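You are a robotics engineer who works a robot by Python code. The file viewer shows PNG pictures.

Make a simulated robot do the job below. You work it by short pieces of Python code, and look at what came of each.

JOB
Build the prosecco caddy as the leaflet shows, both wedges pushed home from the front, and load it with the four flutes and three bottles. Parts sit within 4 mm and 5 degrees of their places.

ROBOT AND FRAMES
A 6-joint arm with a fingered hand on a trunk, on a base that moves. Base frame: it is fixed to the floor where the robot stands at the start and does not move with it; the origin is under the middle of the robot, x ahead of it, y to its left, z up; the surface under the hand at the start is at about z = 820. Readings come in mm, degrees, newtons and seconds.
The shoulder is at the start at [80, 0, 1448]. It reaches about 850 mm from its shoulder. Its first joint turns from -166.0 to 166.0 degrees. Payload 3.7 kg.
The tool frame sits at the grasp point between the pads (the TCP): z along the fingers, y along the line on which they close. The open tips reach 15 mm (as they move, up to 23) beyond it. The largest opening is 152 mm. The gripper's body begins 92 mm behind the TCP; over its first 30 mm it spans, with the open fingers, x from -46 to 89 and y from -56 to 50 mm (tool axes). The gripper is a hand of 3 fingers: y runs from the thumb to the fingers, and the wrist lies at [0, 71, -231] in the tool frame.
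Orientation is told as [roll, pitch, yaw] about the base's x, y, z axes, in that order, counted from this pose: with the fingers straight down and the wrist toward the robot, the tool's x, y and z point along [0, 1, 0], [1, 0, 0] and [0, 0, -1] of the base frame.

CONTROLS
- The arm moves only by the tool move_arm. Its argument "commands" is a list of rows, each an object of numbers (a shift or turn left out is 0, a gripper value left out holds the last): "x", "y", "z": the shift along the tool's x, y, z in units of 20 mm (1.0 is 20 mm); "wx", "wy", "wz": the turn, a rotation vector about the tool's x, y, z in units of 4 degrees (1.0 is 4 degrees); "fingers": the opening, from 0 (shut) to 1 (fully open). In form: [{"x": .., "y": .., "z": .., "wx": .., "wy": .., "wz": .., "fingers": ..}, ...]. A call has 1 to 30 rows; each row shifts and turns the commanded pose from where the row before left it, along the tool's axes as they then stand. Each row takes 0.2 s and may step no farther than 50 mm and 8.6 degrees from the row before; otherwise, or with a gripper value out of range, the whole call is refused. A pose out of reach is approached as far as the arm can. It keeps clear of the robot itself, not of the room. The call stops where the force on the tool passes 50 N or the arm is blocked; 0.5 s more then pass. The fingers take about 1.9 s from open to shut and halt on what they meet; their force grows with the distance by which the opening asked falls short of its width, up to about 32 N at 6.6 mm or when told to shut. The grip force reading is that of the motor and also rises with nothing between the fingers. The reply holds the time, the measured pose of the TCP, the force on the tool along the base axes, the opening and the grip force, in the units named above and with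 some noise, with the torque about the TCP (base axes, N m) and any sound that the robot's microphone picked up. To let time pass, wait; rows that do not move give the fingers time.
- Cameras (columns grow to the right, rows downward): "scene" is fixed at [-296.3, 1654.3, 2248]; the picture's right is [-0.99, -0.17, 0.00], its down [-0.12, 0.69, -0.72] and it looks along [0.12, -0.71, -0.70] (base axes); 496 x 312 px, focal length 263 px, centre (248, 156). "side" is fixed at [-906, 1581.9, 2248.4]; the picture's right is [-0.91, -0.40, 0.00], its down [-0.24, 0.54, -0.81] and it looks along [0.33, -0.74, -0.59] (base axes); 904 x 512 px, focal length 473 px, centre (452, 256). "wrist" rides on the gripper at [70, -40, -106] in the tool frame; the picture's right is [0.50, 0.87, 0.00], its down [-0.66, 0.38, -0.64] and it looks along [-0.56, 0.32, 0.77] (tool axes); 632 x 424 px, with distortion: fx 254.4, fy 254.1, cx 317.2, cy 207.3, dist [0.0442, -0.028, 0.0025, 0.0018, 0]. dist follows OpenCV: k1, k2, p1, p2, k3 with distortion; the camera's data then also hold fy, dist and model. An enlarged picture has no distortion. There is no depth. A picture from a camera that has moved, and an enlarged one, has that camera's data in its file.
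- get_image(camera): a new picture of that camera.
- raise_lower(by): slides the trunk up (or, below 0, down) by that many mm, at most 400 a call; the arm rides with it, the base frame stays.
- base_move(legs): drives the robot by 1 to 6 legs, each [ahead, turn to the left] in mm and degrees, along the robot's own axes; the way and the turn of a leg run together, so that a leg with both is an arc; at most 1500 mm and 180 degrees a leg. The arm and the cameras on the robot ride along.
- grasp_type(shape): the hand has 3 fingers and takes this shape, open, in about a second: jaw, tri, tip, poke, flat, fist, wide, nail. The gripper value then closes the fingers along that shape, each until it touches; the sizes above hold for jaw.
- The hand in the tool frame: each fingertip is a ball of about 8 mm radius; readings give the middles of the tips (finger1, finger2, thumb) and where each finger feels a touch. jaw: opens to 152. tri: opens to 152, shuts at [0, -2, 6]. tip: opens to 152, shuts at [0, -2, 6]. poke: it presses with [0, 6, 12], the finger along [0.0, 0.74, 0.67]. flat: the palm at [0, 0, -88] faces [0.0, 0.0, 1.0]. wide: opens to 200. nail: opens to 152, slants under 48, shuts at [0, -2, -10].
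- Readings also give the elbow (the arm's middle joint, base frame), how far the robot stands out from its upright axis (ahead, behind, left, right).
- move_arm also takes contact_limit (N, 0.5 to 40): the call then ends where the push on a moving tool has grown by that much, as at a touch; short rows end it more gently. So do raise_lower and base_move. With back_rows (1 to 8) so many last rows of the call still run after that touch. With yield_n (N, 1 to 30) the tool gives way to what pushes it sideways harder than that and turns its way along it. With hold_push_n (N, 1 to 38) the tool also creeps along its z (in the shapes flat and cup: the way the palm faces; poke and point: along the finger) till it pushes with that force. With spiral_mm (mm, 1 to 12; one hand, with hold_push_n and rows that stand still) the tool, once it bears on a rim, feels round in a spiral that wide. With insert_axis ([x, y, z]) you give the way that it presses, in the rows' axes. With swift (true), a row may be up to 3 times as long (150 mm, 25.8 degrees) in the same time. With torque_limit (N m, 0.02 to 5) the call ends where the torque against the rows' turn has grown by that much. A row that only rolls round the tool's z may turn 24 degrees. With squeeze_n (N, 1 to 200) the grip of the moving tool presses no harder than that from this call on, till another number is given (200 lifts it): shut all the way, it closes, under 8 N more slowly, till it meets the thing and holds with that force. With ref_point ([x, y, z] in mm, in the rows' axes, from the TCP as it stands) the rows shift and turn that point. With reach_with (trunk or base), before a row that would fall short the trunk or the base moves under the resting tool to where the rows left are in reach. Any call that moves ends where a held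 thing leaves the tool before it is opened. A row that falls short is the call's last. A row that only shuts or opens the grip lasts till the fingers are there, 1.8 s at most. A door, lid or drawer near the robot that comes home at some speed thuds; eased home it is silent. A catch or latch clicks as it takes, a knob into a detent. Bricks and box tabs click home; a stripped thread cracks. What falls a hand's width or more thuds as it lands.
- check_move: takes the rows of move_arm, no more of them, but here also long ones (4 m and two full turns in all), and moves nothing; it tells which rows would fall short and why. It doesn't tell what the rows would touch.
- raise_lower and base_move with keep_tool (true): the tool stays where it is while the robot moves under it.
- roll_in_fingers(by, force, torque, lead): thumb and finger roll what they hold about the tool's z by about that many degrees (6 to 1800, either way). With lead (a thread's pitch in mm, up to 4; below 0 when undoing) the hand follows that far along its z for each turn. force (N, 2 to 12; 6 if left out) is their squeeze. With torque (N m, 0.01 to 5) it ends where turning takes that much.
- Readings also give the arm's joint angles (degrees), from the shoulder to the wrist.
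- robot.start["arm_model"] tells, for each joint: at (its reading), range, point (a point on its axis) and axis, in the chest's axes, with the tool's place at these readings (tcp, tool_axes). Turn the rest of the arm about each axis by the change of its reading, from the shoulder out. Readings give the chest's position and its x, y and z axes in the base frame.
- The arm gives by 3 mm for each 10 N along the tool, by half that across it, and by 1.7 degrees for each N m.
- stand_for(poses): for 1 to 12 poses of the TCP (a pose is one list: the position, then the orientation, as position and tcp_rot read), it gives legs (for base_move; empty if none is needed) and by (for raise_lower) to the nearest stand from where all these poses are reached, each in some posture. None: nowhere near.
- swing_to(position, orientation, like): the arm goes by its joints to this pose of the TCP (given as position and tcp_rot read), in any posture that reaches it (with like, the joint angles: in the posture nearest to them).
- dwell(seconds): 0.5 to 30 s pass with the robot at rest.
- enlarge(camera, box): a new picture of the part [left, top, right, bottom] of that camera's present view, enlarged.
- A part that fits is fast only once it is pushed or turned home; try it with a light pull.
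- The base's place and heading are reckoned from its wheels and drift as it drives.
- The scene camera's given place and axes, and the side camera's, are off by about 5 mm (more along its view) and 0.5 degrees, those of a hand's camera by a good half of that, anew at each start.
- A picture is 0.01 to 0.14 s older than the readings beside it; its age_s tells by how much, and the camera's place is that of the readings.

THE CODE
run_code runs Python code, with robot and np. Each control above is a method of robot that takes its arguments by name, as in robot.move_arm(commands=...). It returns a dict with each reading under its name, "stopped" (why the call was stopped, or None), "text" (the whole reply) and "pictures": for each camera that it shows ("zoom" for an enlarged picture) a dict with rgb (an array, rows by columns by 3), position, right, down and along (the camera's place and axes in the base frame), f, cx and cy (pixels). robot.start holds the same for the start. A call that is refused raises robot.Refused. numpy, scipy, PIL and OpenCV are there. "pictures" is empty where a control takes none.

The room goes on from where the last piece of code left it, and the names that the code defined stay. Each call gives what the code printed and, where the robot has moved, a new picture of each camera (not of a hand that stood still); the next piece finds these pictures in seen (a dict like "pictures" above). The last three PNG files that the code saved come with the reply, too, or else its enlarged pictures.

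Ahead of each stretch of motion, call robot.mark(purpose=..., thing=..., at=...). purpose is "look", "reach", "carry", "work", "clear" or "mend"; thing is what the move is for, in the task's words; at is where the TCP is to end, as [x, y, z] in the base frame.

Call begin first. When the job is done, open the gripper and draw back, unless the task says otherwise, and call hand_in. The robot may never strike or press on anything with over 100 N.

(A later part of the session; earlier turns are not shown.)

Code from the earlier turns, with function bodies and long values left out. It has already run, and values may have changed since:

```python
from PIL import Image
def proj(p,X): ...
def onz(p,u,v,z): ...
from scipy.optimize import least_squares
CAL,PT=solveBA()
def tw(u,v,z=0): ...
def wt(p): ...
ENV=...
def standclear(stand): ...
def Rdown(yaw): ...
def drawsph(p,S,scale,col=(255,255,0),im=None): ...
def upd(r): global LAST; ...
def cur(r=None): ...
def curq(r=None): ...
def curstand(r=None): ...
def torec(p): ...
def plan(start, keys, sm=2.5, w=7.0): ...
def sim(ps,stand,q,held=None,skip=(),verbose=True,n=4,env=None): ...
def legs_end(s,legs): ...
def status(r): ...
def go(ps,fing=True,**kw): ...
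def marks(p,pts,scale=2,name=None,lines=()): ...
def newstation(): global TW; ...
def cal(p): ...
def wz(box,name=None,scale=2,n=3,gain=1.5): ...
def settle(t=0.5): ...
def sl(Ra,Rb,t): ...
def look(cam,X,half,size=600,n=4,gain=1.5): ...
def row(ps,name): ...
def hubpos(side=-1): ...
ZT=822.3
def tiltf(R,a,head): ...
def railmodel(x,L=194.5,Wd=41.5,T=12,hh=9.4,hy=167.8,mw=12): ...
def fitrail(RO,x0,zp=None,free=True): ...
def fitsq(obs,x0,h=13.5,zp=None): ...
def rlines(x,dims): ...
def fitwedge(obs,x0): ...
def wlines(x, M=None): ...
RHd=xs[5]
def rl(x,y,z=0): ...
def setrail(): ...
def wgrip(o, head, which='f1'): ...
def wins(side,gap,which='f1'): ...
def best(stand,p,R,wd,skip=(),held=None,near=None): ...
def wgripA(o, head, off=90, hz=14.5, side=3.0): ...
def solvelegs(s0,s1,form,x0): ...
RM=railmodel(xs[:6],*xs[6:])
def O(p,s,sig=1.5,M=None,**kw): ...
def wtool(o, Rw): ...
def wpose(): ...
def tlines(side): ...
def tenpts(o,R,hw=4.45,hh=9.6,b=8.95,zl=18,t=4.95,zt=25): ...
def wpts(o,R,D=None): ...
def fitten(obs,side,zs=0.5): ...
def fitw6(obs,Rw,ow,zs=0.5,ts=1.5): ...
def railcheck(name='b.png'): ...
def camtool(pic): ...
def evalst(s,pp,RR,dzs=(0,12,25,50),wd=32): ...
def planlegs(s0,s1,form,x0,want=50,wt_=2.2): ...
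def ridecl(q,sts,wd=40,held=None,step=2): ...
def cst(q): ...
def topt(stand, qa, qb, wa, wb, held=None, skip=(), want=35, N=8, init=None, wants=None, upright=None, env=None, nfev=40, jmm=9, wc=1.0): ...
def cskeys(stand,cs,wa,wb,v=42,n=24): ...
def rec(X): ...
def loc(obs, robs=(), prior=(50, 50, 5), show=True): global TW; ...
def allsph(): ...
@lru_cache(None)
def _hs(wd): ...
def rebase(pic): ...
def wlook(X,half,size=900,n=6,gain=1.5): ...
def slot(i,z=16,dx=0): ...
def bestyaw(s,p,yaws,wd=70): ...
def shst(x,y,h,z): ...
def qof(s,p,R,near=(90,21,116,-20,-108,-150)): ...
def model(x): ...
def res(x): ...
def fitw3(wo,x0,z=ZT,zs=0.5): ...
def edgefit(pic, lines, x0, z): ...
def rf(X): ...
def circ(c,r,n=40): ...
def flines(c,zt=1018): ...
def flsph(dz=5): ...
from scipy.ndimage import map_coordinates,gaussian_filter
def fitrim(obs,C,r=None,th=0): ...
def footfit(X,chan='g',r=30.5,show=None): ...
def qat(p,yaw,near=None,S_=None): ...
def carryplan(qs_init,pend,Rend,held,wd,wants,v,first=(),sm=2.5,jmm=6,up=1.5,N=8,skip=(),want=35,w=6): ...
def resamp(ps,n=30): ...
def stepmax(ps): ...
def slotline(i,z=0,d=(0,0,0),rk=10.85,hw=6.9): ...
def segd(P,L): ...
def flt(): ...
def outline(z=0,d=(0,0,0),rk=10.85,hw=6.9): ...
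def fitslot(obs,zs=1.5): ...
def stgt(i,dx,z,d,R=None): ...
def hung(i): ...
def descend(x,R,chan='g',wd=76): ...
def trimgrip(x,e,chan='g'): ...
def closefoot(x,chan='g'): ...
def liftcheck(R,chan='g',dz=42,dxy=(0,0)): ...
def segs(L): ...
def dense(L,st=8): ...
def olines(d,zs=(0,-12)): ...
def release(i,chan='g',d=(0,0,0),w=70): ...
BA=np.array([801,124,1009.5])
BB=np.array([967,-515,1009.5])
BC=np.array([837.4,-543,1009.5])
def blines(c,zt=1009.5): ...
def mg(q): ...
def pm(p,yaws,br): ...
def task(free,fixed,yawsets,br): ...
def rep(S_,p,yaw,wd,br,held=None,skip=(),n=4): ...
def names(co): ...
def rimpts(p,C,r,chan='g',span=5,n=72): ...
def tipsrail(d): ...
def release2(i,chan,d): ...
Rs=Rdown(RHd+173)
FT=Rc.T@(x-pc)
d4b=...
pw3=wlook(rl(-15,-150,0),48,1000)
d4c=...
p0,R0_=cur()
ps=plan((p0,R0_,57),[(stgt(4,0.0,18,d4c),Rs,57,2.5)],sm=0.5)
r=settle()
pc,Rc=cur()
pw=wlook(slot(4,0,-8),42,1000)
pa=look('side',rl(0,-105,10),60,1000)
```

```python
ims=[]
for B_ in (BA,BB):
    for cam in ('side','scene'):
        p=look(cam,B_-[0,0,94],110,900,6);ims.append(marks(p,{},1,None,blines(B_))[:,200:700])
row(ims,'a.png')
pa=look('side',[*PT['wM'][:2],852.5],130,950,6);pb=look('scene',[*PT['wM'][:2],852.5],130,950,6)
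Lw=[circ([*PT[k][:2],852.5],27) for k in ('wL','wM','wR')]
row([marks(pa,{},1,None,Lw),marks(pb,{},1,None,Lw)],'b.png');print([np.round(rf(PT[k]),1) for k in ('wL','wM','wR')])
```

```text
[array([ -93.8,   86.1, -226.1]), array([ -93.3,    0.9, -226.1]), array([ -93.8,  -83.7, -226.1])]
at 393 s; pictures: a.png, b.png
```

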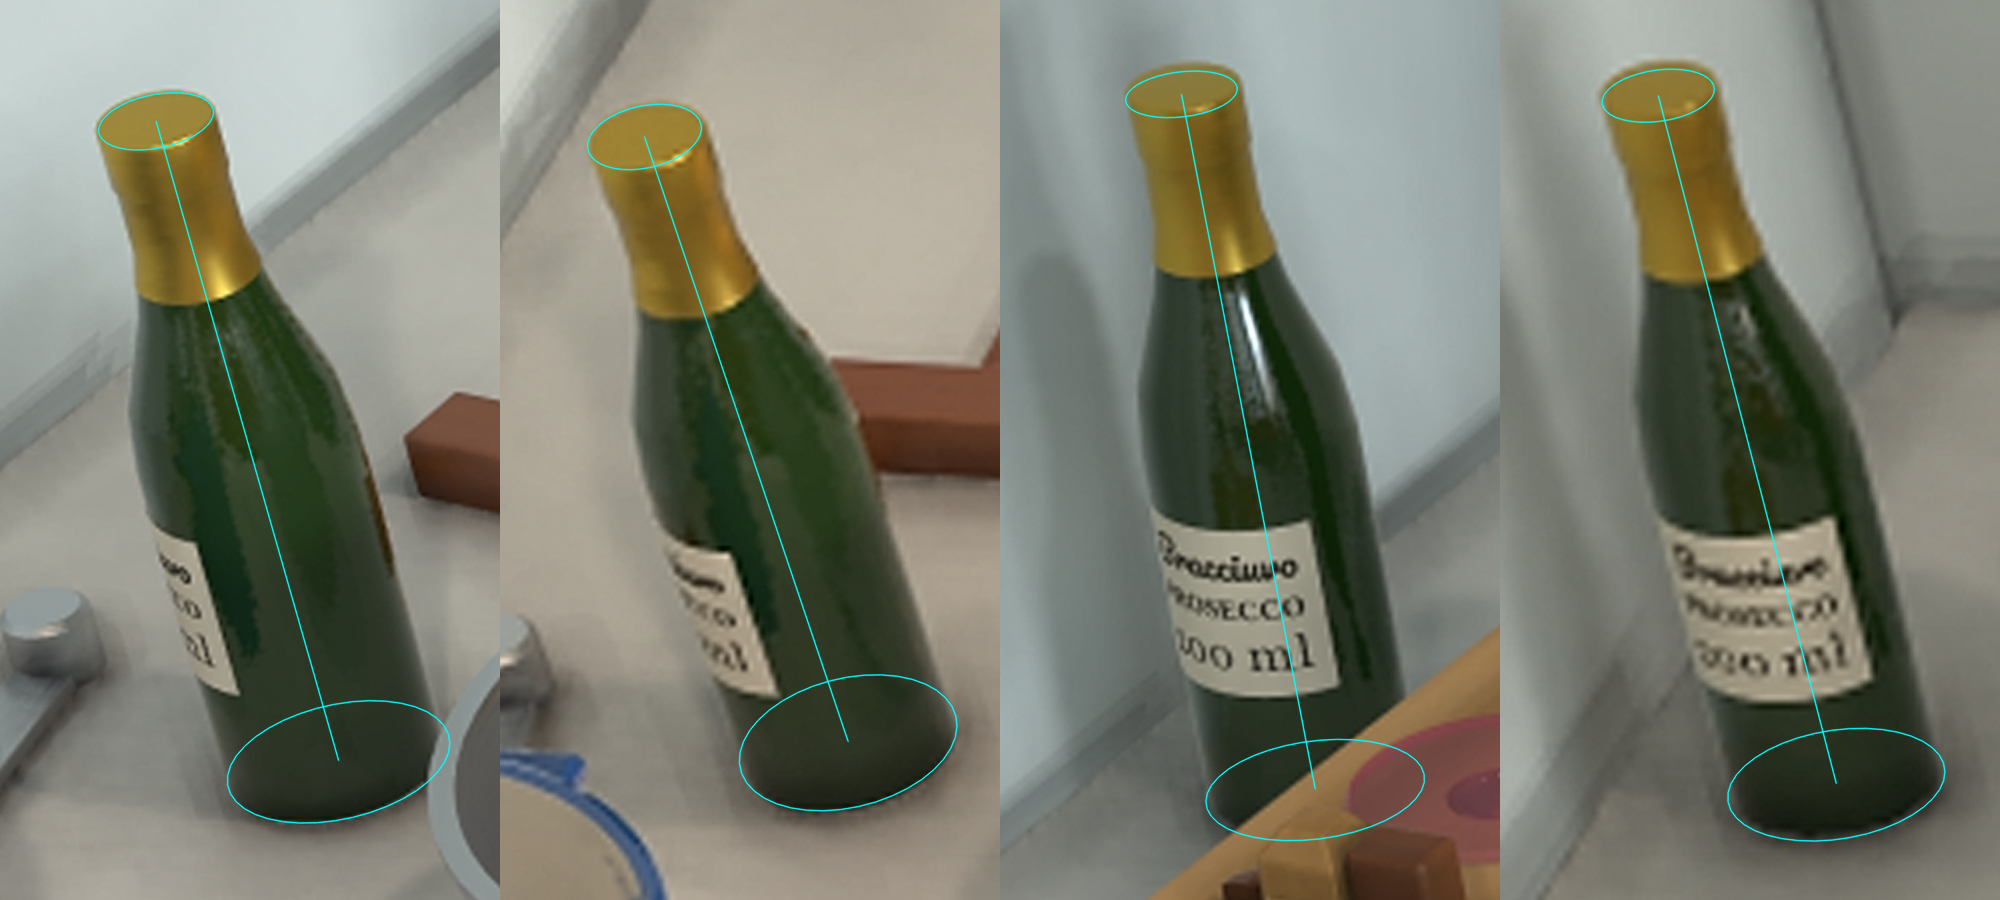

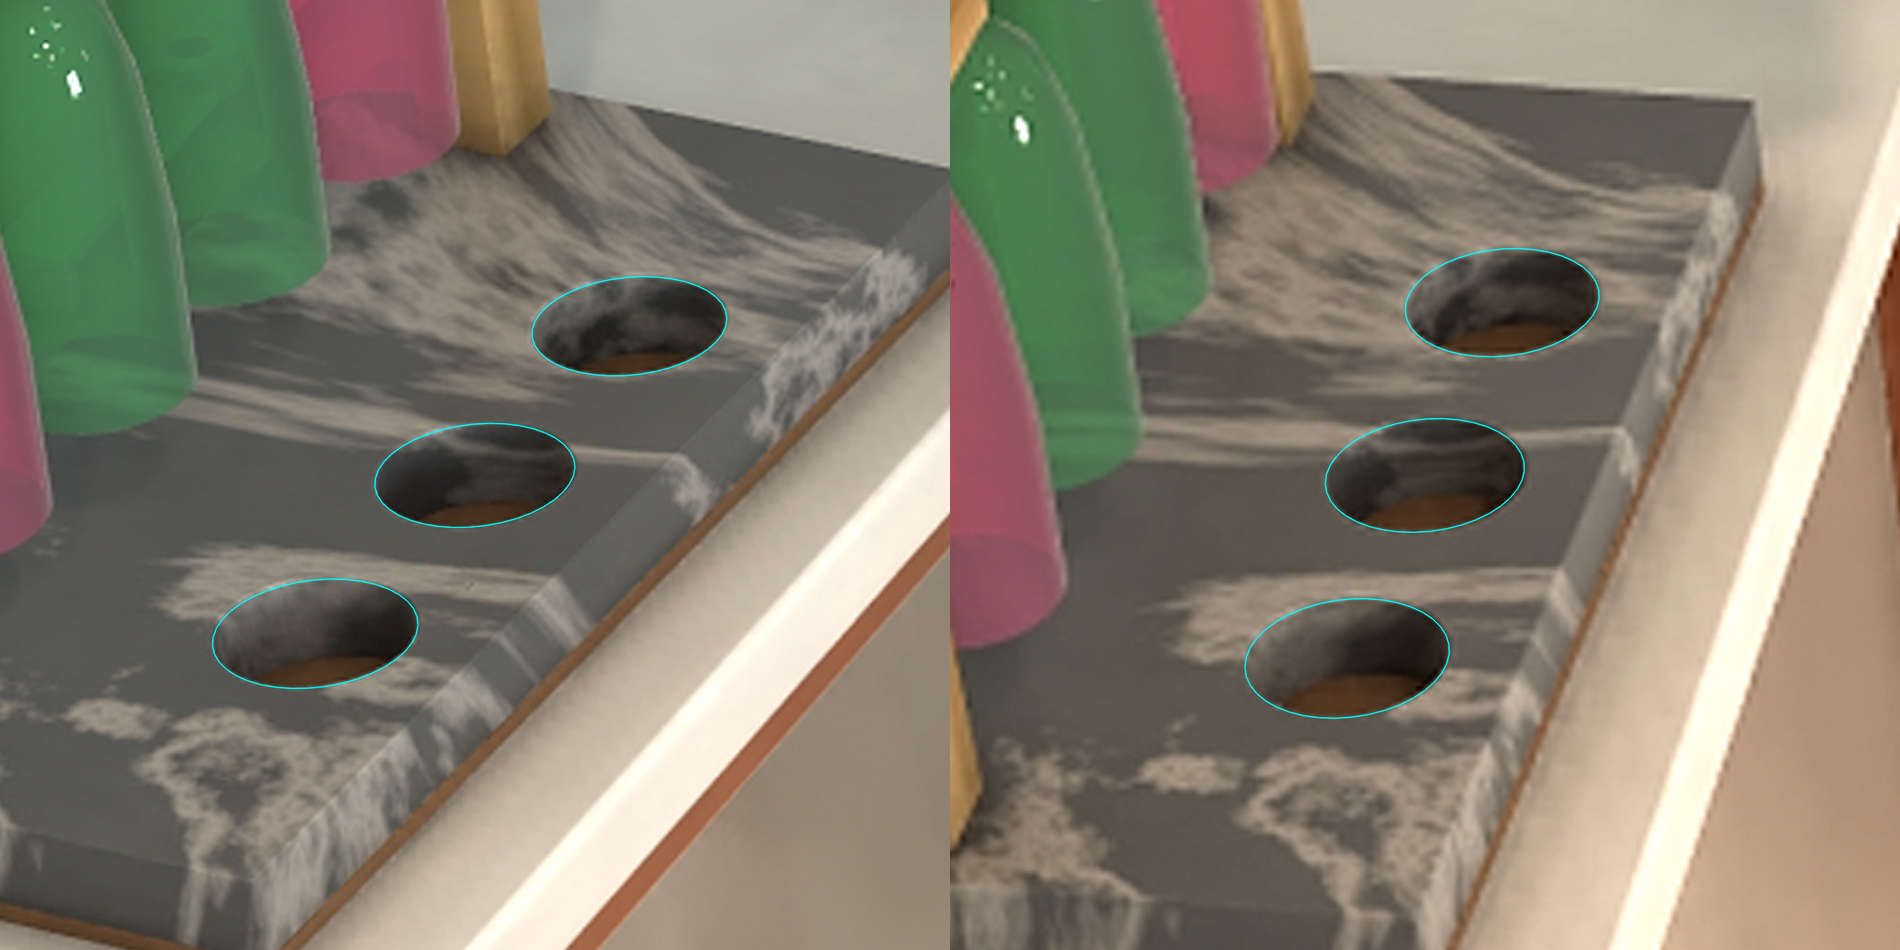

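```python
def botsph(top=-18):
    # bottle in tool frame, cap top at tool z=top
    L=[[0,0,top+z,r] for z,r in [(48,15),(65,20),(85,25),(105,26),(125,26),(145,26),(161,26)]]
    L+=[[19*np.cos(a),19*np.sin(a),top+181,6.5] for a in np.linspace(0,2*np.pi,8,endpoint=False)]
    return np.array(L,float)
HB=botsph();WELL={k:np.array([*PT[k][:2],0.]) for k in ('wL','wM','wR')}
skb=(('plate','held'),('table','held'),('botA','fing'),('botB','fing'),('botC','fing'),('botA','held'),('botB','held'),('botC','held'))
hd=-62
for nm,(sx,sy) in dict(H2=(352,-348),H3=(288,-228),I=(215,-92)).items():
    St=shst(sx,sy,hd,1476);print(nm,np.round(St),round(standclear(St)))
    def hh_(p): return np.degrees(np.arctan2(p[1]-sy,p[0]-sx))
    B_={'H2':BB,'H3':BC,'I':BA}[nm]
    for dz in (0,-50,-100):
        rep((*St[:3],1476+dz),[B_[0],B_[1],991.5],hh_(B_)+180-22,50,-1,None,skb,3)
    for w_ in {'H2':[],'H3':['wR'],'I':['wM','wL']}[nm]:
        for z in (1040,995,1010): rep(St,WELL[w_]+[0,0,z],RHd+120,26 if z>1020 else 44,-1,HB,skb,4)
```

```text
H2 [ 314. -277.  -62. 1476.] 57
   none [ 967. -515.  992.] 142.8079649813474
   none [ 967. -515.  992.] 142.8079649813474
   [ 967. -515.  992.] 143 [ -49.   58.   39.  -18.  -61. -152.] jm 20 [(('wall', 'fing'), 19), (('wall', 'hand'), 28), (('botB', 'hand'), 54)]
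H3 [ 250. -157.  -62. 1476.] 110
   none [ 837. -543.  992.] 128.17207814692057
   [ 837. -543.  992.] 128 [ -35.   59.   26.  -21.  -49. -147.] jm 24 [(('botC', 'hand'), 54), (('column', 'arm'), 69), (('tenR', 'arm'), 87)]
   [ 837. -543.  992.] 128 [ -35.   57.   42.  -18.  -62. -152.] jm 20 [(('tenR', 'arm'), 41), (('wedgeR', 'arm'), 46), (('botC', 'hand'), 54)]
   [ 512. -347. 1040.] 123 [ -44.  -11.  140.  -24.  -95. -151.] jm 7 [(('rail', 'fing'), 10), (('hung3', 'fing'), 21), (('hung4', 'fing'), 27), (('wedgeR', 'fing'), 33)]
   [ 512. -347.  995.] 123 [ -44.  -15.  132.  -24.  -84. -146.] jm 15 [(('rail', 'hand'), 15), (('rail', 'fing'), 16), (('hung4', 'hand'), 25), (('hung3', 'fing'), 28)]
   [ 512. -347. 1010.] 123 [ -44.  -14.  135.  -24.  -88. -148.] jm 12 [(('rail', 'fing'), 13), (('rail', 'hand'), 25), (('hung3', 'fing'), 25), (('hung4', 'fing'), 29)]
I [ 177.  -21.  -62. 1476.] 171
   none [801. 124. 992.] 178.2339209176516
   [801. 124. 992.] 178 [ -85.   54.   36.  -19.  -55. -149.] jm 23 [(('botA', 'hand'), 54), (('column', 'arm'), 69), (('pot', 'fing'), 94)]
   [801. 124. 992.] 178 [ -85.   54.   48.  -17.  -65. -153.] jm 19 [(('botA', 'hand'), 54), (('column', 'arm'), 69), (('pot', 'fing'), 94)]
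   [ 507. -263. 1040.] 123 [ -38.    2.  126.  -20.  -93. -155.] jm 17 [(('rail', 'fing'), 10), (('hung3', 'fing'), 22), (('hung2', 'fing'), 22), (('hung1', 'fing'), 41)]
   [ 507. -263.  995.] 123 [ -38.   -1.  119.  -21.  -83. -151.] jm 21 [(('rail', 'hand'), 14), (('rail', 'fing'), 16), (('hung2', 'hand'), 27), (('hung3', 'fing'), 27)]
   [ 507. -263. 1010.] 123 [ -38.    0.  121.  -20.  -86. -152.] jm 20 [(('rail', 'fing'), 13), (('rail', 'hand'), 24), (('hung3', 'fing'), 25), (('hung2', 'fing'), 26)]
   [ 502. -178. 1040.] 123 [ -56.   -2.  131.  -30.  -99. -142.] jm 16 [(('rail', 'fing'), 10), (('hung2', 'fing'), 21), (('hung1', 'fing'), 27), (('wedgeL', 'fing'), 32)]
   [ 502. -178.  995.] 123 [ -56.   -5.  124.  -30.  -90. -137.] jm 23 [(('rail', 'hand'), 15), (('rail', 'fing'), 16), (('hung1', 'hand'), 24), (('hung2', 'fing'), 28)]
   [ 502. -178. 1010.] 123 [ -56.   -4.  126.  -30.  -93. -139.] jm 21 [(('rail', 'fing'), 13), (('rail', 'hand'), 25), (('hung2', 'fing'), 25), (('hung1', 'fing'), 30)]
at 393 s; pictures: none, as the robot has not moved
```

```python
S=curstand();ST2=shst(372,-372,-55,1476);print(np.round(ST2),standclear(ST2))
for dz in (-40,-60,-80,-100):
    for yaw in (125,133): rep((*ST2[:3],1476+dz),[BB[0],BB[1],991.5],yaw,50,-1,None,skb,4)
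LA=planlegs(S,ST2,lambda x:[[0,x[0]],[x[1],0],[0,x[2]]],[33,280,-108],want=40)
LB=planlegs(S,ST2,lambda x:[[x[0],x[1]],[x[2],x[3]]],[100,70,200,-140],want=40)
qr=best(ST2,[800,-545,1160],tiltf(Rdown(130),4,-22),50,(),None,np.array([-33,30,110,-25,-105,-150.]));print(qr);qr=qr[0]
for L_ in (LA,LB): print(ridecl(qr,legs_end(S,L_),50,None,1))
p0,R0_=cur();q0=curq();p1=p0+[0,0,26];qa=best(S,p1,R0_,66,(),None,q0);print(qa);qa=qa[0]
csx=topt(S,qa,qr,66,50,want=45,N=6,wants={('wedgeR','fing'):25,('tenR','fing'):25,('wedgeL','fing'):35,('tenL','fing'):35,('rail','fing'):35,('hung1','fing'):32,('hung2','fing'):32,('hung3','fing'):32,('hung4','fing'):32},nfev=25,jmm=6)
ps=plan((p0,R0_,66),[(p0+[0,0,12],R0_,66,14),(p1,R0_,66,20)]+cskeys(S,csx,66,50,[32,44,44,34]),sm=2,w=7.5)
print(stepmax(ps));r=sim(ps,S,q0,n=12)
for i in range(0,len(ps),2): print(i,np.round(ps[i][0]),np.round(ps[i][1][:,2],2),np.round(r['qs'][i]))
```

```text
[ 326. -306.  -55. 1476.] 63.697352181954955
   [ 967. -515.  992.] 125 [ -46.   56.   31.  -32.  -61. -124.] jm 29 [(('wall', 'hand'), 28), (('wall', 'fing'), 34), (('botB', 'hand'), 54), (('wall', 'arm'), 63)]
   [ 967. -515.  992.] 133 [ -46.   53.   37.  -27.  -59. -135.] jm 35 [(('wall', 'fing'), 27), (('wall', 'hand'), 28), (('botB', 'hand'), 54), (('column', 'arm'), 69)]
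   [ 967. -515.  992.] 125 [ -46.   54.   38.  -31.  -66. -128.] jm 36 [(('wall', 'hand'), 28), (('wall', 'fing'), 34), (('botB', 'hand'), 54), (('wall', 'arm'), 63)]
   [ 967. -515.  992.] 133 [ -46.   52.   43.  -26.  -64. -138.] jm 34 [(('wall', 'fing'), 27), (('wall', 'hand'), 28), (('botB', 'hand'), 54), (('column', 'arm'), 69)]
   [ 967. -515.  992.] 125 [ -46.   54.   43.  -30.  -70. -130.] jm 41 [(('wall', 'hand'), 28), (('wall', 'fing'), 34), (('botB', 'hand'), 54), (('wall', 'arm'), 63)]
   [ 967. -515.  992.] 133 [ -46.   52.   48.  -25.  -68. -140.] jm 32 [(('wall', 'fing'), 27), (('wall', 'hand'), 28), (('botB', 'hand'), 54), (('tenR', 'arm'), 56)]
   [ 967. -515.  992.] 125 [ -46.   54.   47.  -29.  -73. -132.] jm 40 [(('wall', 'hand'), 28), (('wall', 'fing'), 34), (('tenR', 'arm'), 52), (('botB', 'hand'), 54)]
   [ 967. -515.  992.] 133 [ -46.   52.   51.  -24.  -71. -141.] jm 31 [(('wall', 'fing'), 27), (('wall', 'hand'), 28), (('tenR', 'arm'), 40), (('wedgeR', 'arm'), 52)]
577 [[0.0, 31.1], [272.4, 0.0], [0.0, -106.4]] [ 326. -308.  -55. 1476.] 39
773 [[265.3, 67.7], [31.9, -142.9]] [ 326. -311.  -55. 1476.] 39
(array([ -37.92,   29.73,  113.46,  -21.29, -103.04, -158.86]), np.float64(12.55943346475732), np.float64(39.49116530480761), ('wedgeR', 'arm'))
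(np.float64(37.256061936349056), ('tenR', 'arm'))
(np.float64(37.29351949178282), ('tenR', 'arm'))
(array([  -2.86,   20.24,  123.03,  -17.6 , -105.95, -163.74]), np.float64(8.262353049202318), np.float64(19.180649830742286), ('tenR', 'fing'))
  topt cost 53
(np.float64(35.11170226301601), np.float64(4.028089212743492))
  rows 12 max step 5 jm 8 min|q5| 101 q0 [  -3.   17.  121.  -17. -101. -162.] q1 [ -38.   30.  113.  -21. -103. -159.]
   [('hung3/fing', 4, 0), ('hung4/fing', 6, 0), ('rail/fing', 6, 0), ('wedgeR/fing', 8, 0), ('tenR/fing', 11, 0), ('postR/fing', 23, 0), ('hung2/fing', 44, 6), ('wedgeL/fing', 53, 11), ('hung1/fing', 54, 8), ('tenL/fing', 58, 10), ('column/arm', 69, 0), ('tenR/hand', 79, 0)]
0 [ 610. -366. 1100.] [-0. -0. -1.] [  -3.   17.  121.  -17. -101. -162.]
2 [ 610. -365. 1112.] [-0. -0. -1.] [  -3.   19.  122.  -17. -103. -163.]
4 [ 598. -332. 1131.] [-0.  0. -1.] [  -8.   21.  123.  -18. -107. -163.]
6 [ 573. -269. 1139.] [-0.    0.01 -1.  ] [ -18.   23.  122.  -19. -108. -162.]
8 [ 546. -206. 1147.] [ 0.01  0.02 -1.  ] [ -27.   26.  119.  -20. -107. -161.]
10 [ 519. -147. 1156.] [ 0.03  0.04 -1.  ] [ -35.   28.  115.  -21. -104. -159.]
12 [ 507. -123. 1160.] [ 0.04  0.06 -1.  ] [ -38.   30.  113.  -21. -103. -159.]
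at 393 s; pictures: none, as the robot has not moved
```

```python
for p in ([815,-550,1180],[835,-555,1180],[835,-555,1200],[850,-555,1190]):
    b=best(ST2,p,tiltf(Rdown(128),4,-22),50,(),None,qr);print(p,np.round(b[0]),round(b[1]),ridecl(b[0],legs_end(S,LA),50,None,1))
```

```text
[815, -550, 1180] [ -38.   34.  110.  -23. -105. -158.] 11 (np.float64(49.797311360264004), ('tenR', 'arm'))
[835, -555, 1180] [ -38.   37.  105.  -23. -102. -157.] 14 (np.float64(59.13058861935889), ('tenR', 'arm'))
[835, -555, 1200] [ -38.   39.  106.  -23. -105. -158.] 11 (np.float64(65.00360136921165), ('wall', 'fing'))
[850, -555, 1190] [ -39.   40.  101.  -23. -102. -156.] 14 (np.float64(52.06871146521519), ('wall', 'fing'))
at 393 s; pictures: none, as the robot has not moved
```

```python
qr=best(ST2,[835,-555,1182],tiltf(Rdown(128),4,-22),50,(),None,qr)[0]
csx=topt(S,qa,qr,66,50,want=45,N=6,wants={('wedgeR','fing'):25,('tenR','fing'):25,('rail','fing'):35,('hung1','fing'):32,('hung2','fing'):32,('hung3','fing'):32,('hung4','fing'):32},nfev=25,jmm=6)
ps=plan((p0,R0_,66),[(p0+[0,0,12],R0_,66,14),(p1,R0_,66,20)]+cskeys(S,csx,66,52,[32,44,44,34]),sm=2,w=7.5)
r=sim(ps,S,q0,n=12);d=dict(r['cls']);assert all(v[0]>25 or v[1]<=2 for v in d.values()) and r['jm']>5
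robot.mark(purpose='reach',thing='bottle',at=torec([BB[0],BB[1],992]))
rr=go(ps)
c_=ridecl(curq(),legs_end(curstand(),LA),52,None,1);print(c_);assert c_[0]>45
r=upd(robot.base_move(legs=[[0,31.1],[273,0],[0,-105]]));status(r)
settle();newstation()
pw=rebase(wz([0,0,632,424],None,1,4))
Image.fromarray(marks(pw,{k:v for k,v in PT.items() if k in ('btA','btB','wL','wM','wR','BR','BL','FR','barh')},3,None,olines((0,0,0),(0,))+blines(BB)+blines(BC))).save('a.png')
pa=look('side',hubpos(-1),150,900);row([drawsph(pa,allsph(),1)],'b.png');print([np.round(proj(cal(pa),hubpos(s)),0) for s in (-1,1)])
```

```text
topt cost 65
  rows 12 max step 5 jm 7 min|q5| 101 q0 [  -3.   17.  121.  -17. -101. -162.] q1 [ -38.   37.  105.  -23. -102. -157.]
   [('hung3/fing', 4, 0), ('hung4/fing', 6, 0), ('rail/fing', 6, 0), ('wedgeR/fing', 8, 0), ('tenR/fing', 11, 0), ('postR/fing', 23, 0), ('hung2/fing', 45, 5), ('tenL/fing', 60, 10), ('wedgeL/fing', 63, 10), ('hung1/fing', 63, 7), ('column/arm', 69, 0), ('tenR/hand', 79, 0)]
stop: None | p [ 527.1  -90.2 1182.6] rot [  -2.     3.5 -156.9] w 51.9 g 0.0 F [0.0, 0.3, -0.5] T [0.01, -0.02, -0.02] q [ -38.   37.  104.  -23. -102. -156.] stand [ 156.7 -521.    20.4 1475.7]
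  err [1.7 1.1 1. ] [ 0.  -0.  -0.2]
(np.float64(61.50275908392132), ('tenR', 'arm'))
stop: None | p [ 855.2 -506.  1182.3] rot [ -2.1   3.6 132.9] w 51.9 g 0.0 F [0.1, -0.9, 0.1] T [-0.05, -0.01, -0.01] q [ -38.   37.  104.  -23. -102. -156.] stand [ 324.3 -304.2  -49.8 1475.9]
stop: None | p [ 855.2 -505.9 1182.4] rot [ -2.1   3.6 132.9] w 51.9 g 0.1 F [-0.8, 0.1, 0.5] T [-0.02, 0.03, -0.02] q [ -38.   37.  104.  -23. -102. -156.] stand [ 324.1 -304.5  -49.7 1475.9]
[array([450., 450.]), array([630., 361.])]
at 405 s; pictures: scene, wrist, side, a.png, b.png
```

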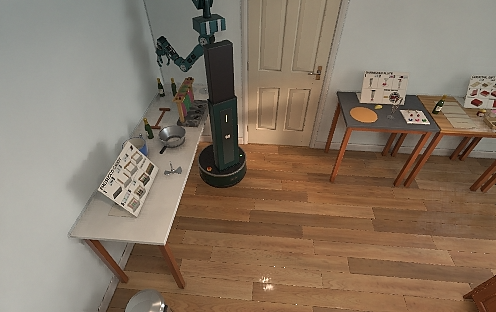

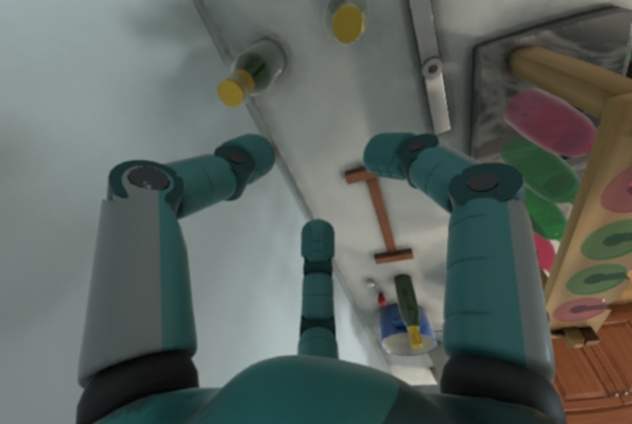

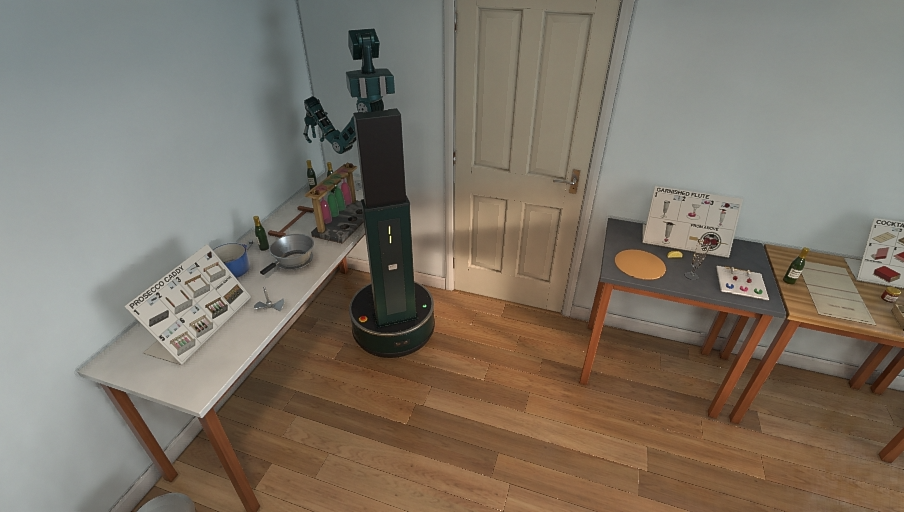

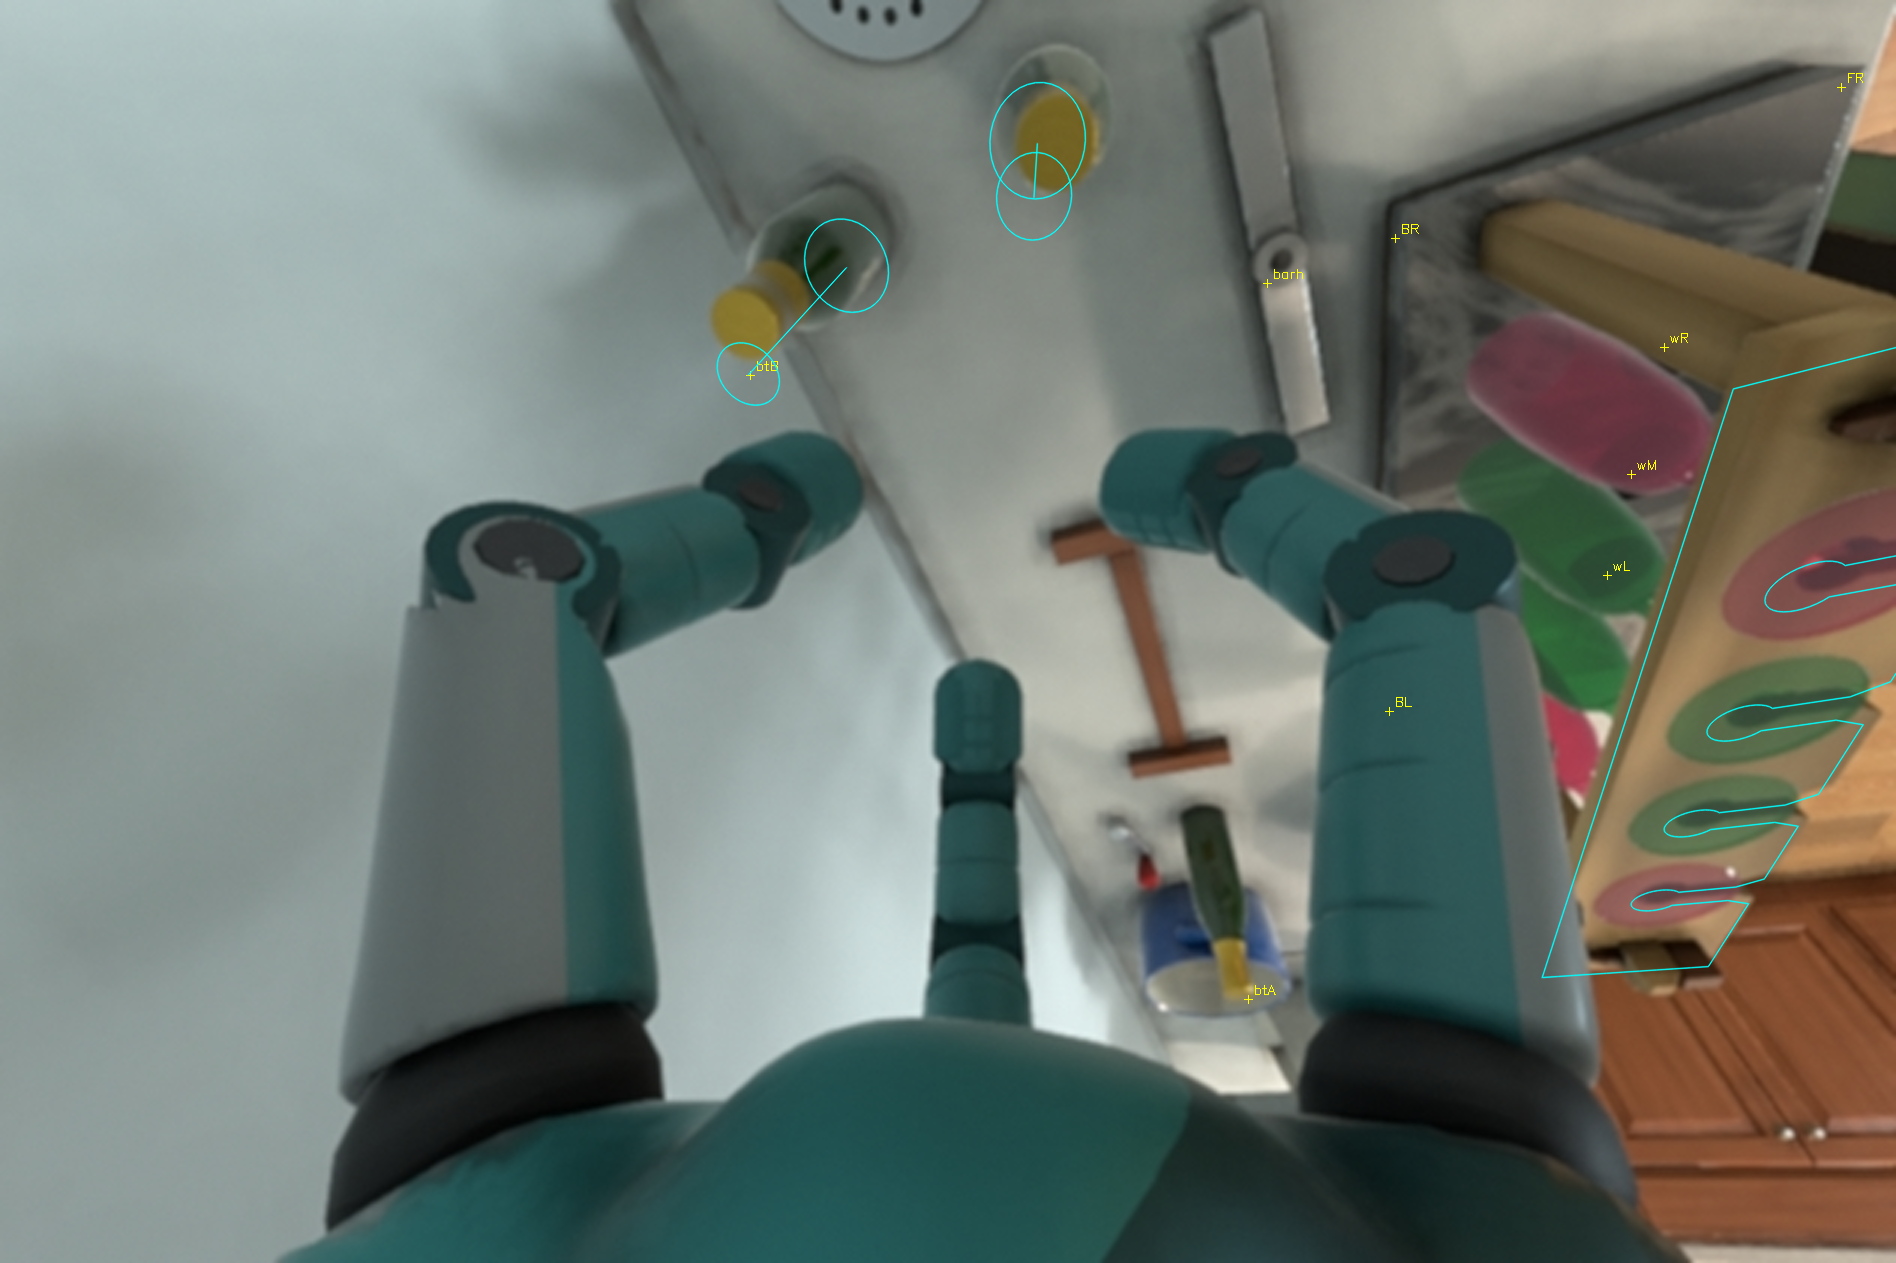

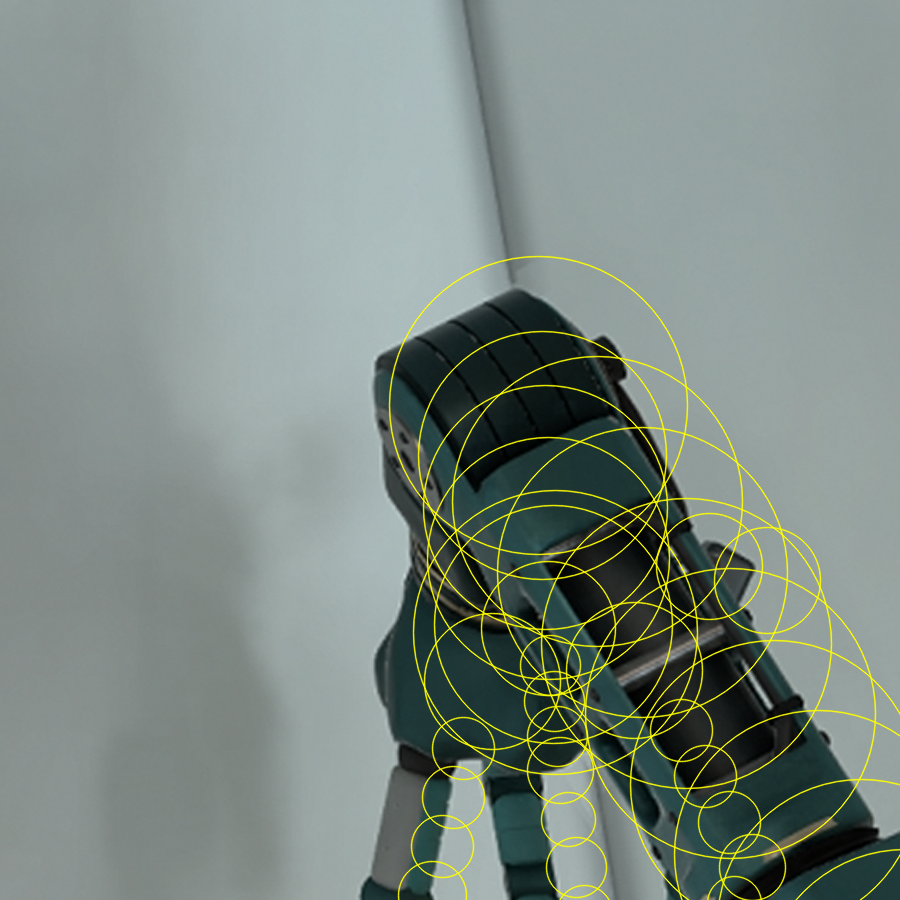

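```python
PT['btC']=BC.copy()
loc(O(pw,3,1.0,RM,tBR=(1755,340),k4=(1832,568),k3=(1758,713),k2=(1700,820),k1=(1660,896))+O(pw,3,1.0,PT,barh=(1282,259),btB=(746,324),btC=(1056,146),btA=(1237,993),BR=(1403,215)),robs=[(pa,rec(hubpos(-1)),411,460,6)])
pw1=wlook(BB-[0,0,40],60,1000);pw2=wlook(BC-[0,0,20],45,1000)
row([marks(pw1,{},1,None,blines(BB)+[np.array([tw(594,v,ZT) for v in (200,300,400)])]),marks(pw2,{},1,None,blines(BC))],'a.png')
```

```text
res [ 6.1  4.1  0.2 -0.3 -0.7 -0.9  0.  -1.8 -0.8 -0.6 -1.2  0.6  0.4  1.3 -1.7 -1.3 -0.   0.4  2.5  0.3  0.2 -0. ] 
shift [ 2.33 -0.31  1.59] stand [ 326.4 -304.8  -48.1 1475.9] tcp [ 862.9 -491.4 1182.4]
at 405 s; pictures: a.png
```

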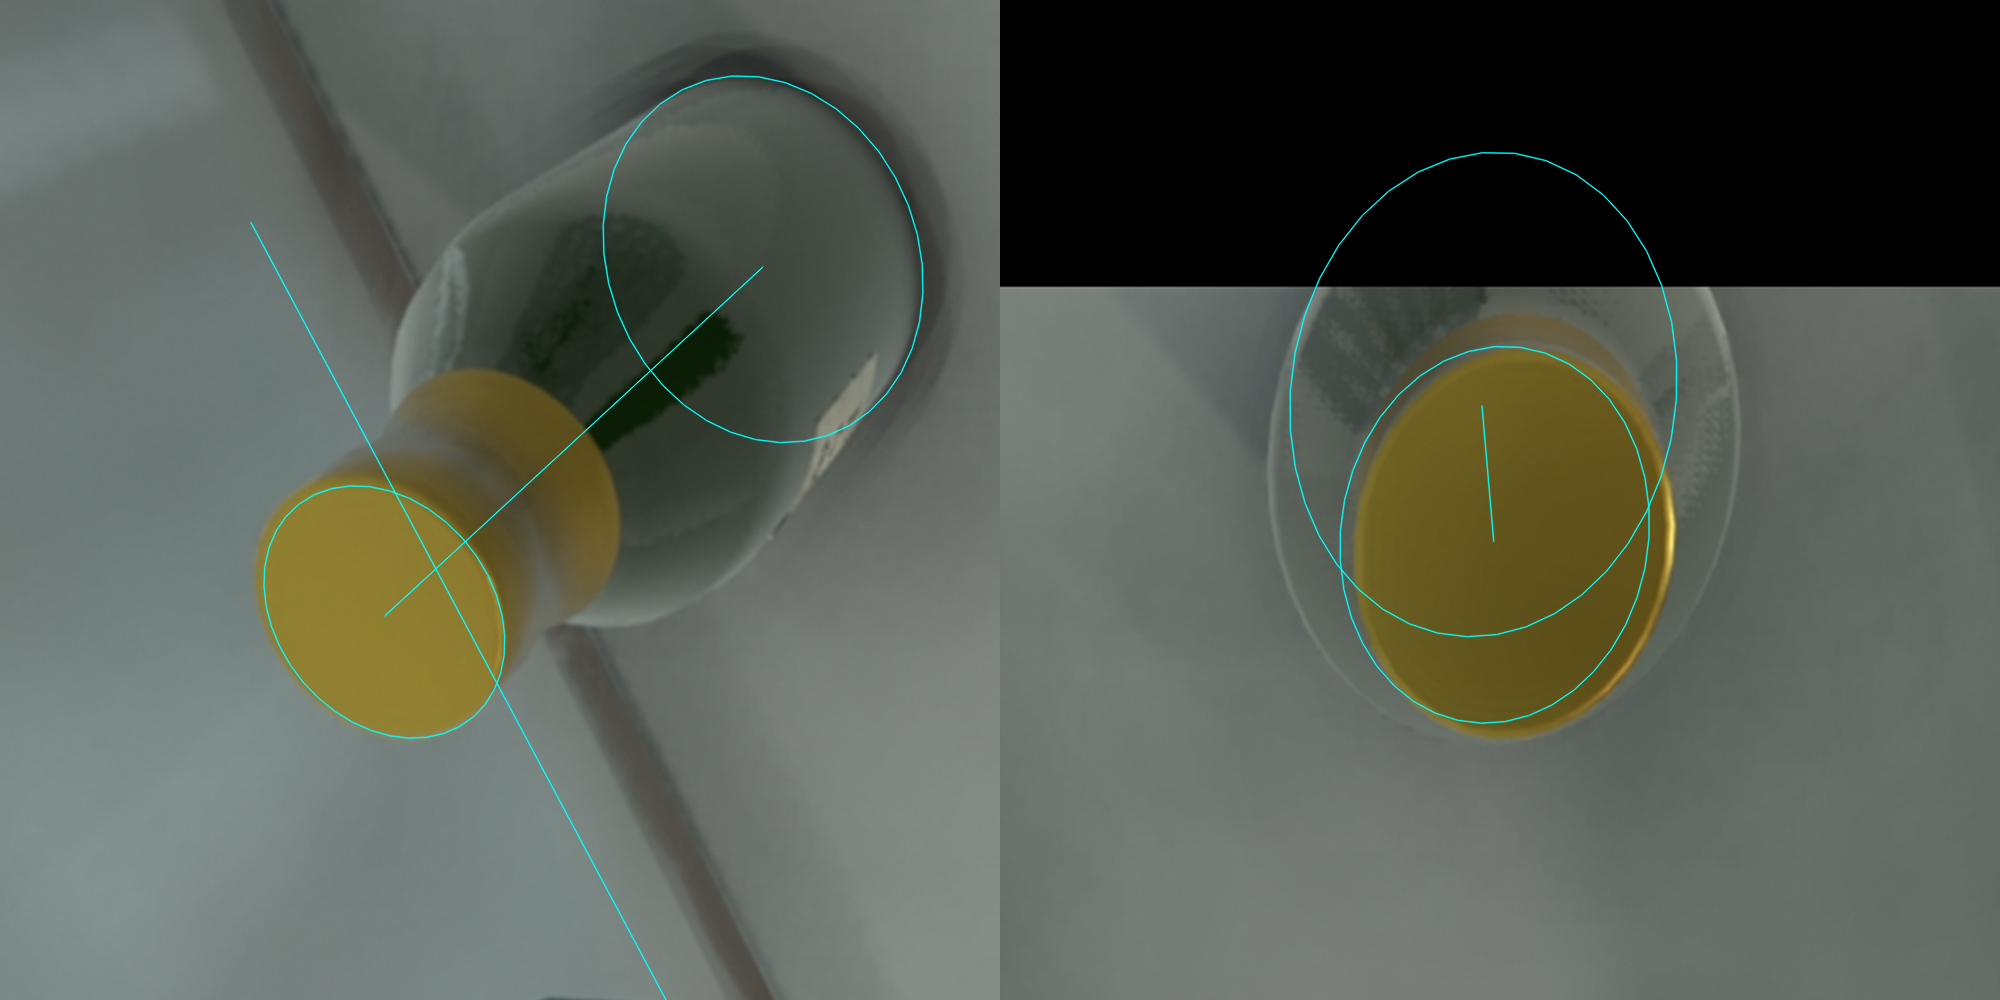

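```python
print([np.round(wt(onz(cal(pw1),u,v,ZT))) for u,v in [(225,5),(270,5),(725,995),(772,995)]],np.round(wt(BB)))
def capfit(X,r=13.3,half=30):
    p=wlook(X,half,700,5);c=cal(p);im=p['rgb'].astype(float);f=gaussian_filter((im[...,0]-im[...,2])/(im.sum(2)+20),1.2)
    X=np.array(X,float)
    for span in (5,2.5):
        out=[]
        for a in np.linspace(0,2*np.pi,72,endpoint=False):
            rs=np.linspace(r-span,r+span,81);uv=proj(c,np.c_[X[0]+rs*np.cos(a),X[1]+rs*np.sin(a),np.full(81,X[2])])
            v=map_coordinates(f,[uv[:,1]-.5,uv[:,0]-.5],order=1,mode='nearest')
            if v[:10].mean()<0.2 or v[-10:].mean()>0.1: continue
            out.append(uv[np.argmin(np.gradient(v)[4:-4])+4])
        P=np.array([onz(c,u,v,X[2]) for u,v in out])
        s=least_squares(lambda x:np.linalg.norm(P[:,:2]-x,axis=1)-r,X[:2],loss='soft_l1',f_scale=0.3);X[:2]=s.x
    pc,Rc=cur();print('cap',np.round(X,1),'n',len(P),'e',np.round(np.median(np.abs(s.fun)),2),'in tool',np.round(Rc.T@(X-pc),1))
    return X,marks(p,{},1,None,[circ(X,r)])
xb,im=capfit(BB)
S=curstand();p0,R0_=cur();q0=curq();Rg=Rdown(127)
for dz in (0,-20,-40,-60):
    rep((*S[:3],S[3]+dz),[xb[0],xb[1],991.5],127,50,-1,None,skb,4)
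ps=plan((p0,R0_,52),[(xb+[-25,6,100],sl(R0_,Rg,0.8),52,34),(xb+[0,0,52],Rg,52,22)],sm=2,w=6)
r=sim(ps,S,q0,n=6);row([im],'a.png')
```

```text
[array([580., 173., 822.]), array([573., 176., 822.]), array([582., 345., 822.]), array([573., 348., 822.])] [ 516.  235. 1010.]
cap [ 967.3 -515.5 1009.5] n 55 e 0.11 in tool [-51.  -79.4 180.2]
   none [ 967. -515.  992.] 127
   [ 967. -515.  992.] 127 [ -38.   54.   31.  -32.  -57. -126.] jm 29 [(('wall', 'hand'), 28), (('wall', 'fing'), 32), (('botB', 'hand'), 54), (('wall', 'arm'), 65)]
   [ 967. -515.  992.] 127 [ -38.   52.   38.  -30.  -63. -130.] jm 36 [(('wall', 'hand'), 28), (('wall', 'fing'), 32), (('botB', 'hand'), 54), (('wall', 'arm'), 65)]
   [ 967. -515.  992.] 127 [ -38.   52.   44.  -29.  -67. -132.] jm 40 [(('wall', 'hand'), 28), (('wall', 'fing'), 32), (('botB', 'hand'), 54), (('wall', 'arm'), 65)]
  rows 8 max step 12 jm 14 min|q5| 69 q0 [ -38.   37.  105.  -23. -102. -157.] q1 [ -38.   52.   46.  -28.  -69. -133.]
   [('wall/hand', 28, 8), ('wall/fing', 32, 8), ('botB/fing', 41, 8), ('tenR/arm', 62, 0), ('wall/arm', 65, 8), ('wedgeR/arm', 66, 0)]
at 405 s; pictures: a.png
```

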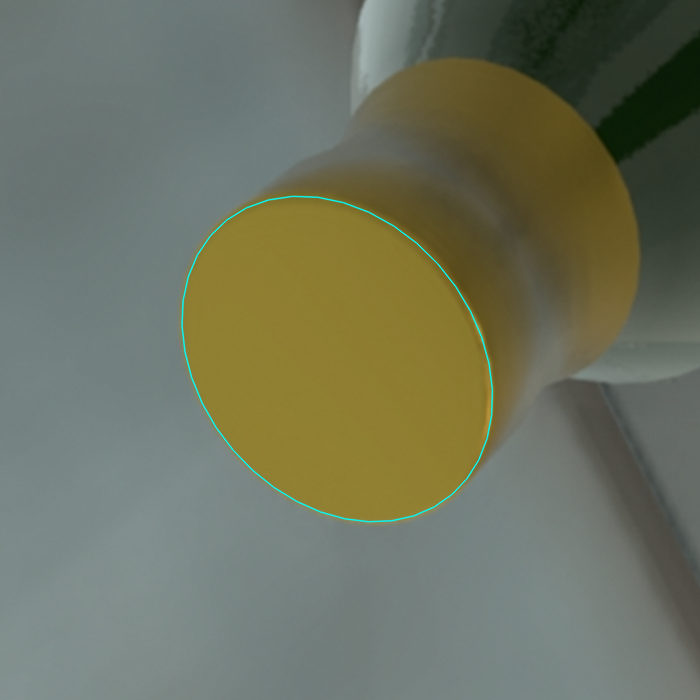

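```python
rr=go(ps);settle()
xb,im=capfit(xb);pa=look('scene',xb+[0,0,70],150,700)
row([im,drawsph(pa,allsph(),1)],'a.png')
```

```text
stop: None | p [ 965.7 -514.6 1061.2] rot [  0.3   0.  127.2] w 51.8 g 0.1 F [0.1, 0.3, -0.1] T [-0.04, 0.0, -0.03] q [ -38.   52.   46.  -28.  -69. -134.] stand [ 326.2 -304.8  -48.1 1475.9]
  err [-1.6  0.9 -0.3] [-0.2  0.2  0.2]
stop: None | p [ 966.2 -514.3 1061.3] rot [  0.2   0.  127.2] w 51.8 g 0.0 F [0.4, 0.3, -0.4] T [-0.01, -0.01, -0.03] q [ -38.   52.   46.  -28.  -69. -134.] stand [ 326.5 -304.8  -48.1 1475.9]
cap [ 966.3 -514.9 1009.5] n 59 e 0.11 in tool [ 0.1 -0.5 51.8]
at 407 s; pictures: scene, wrist, side, a.png
```

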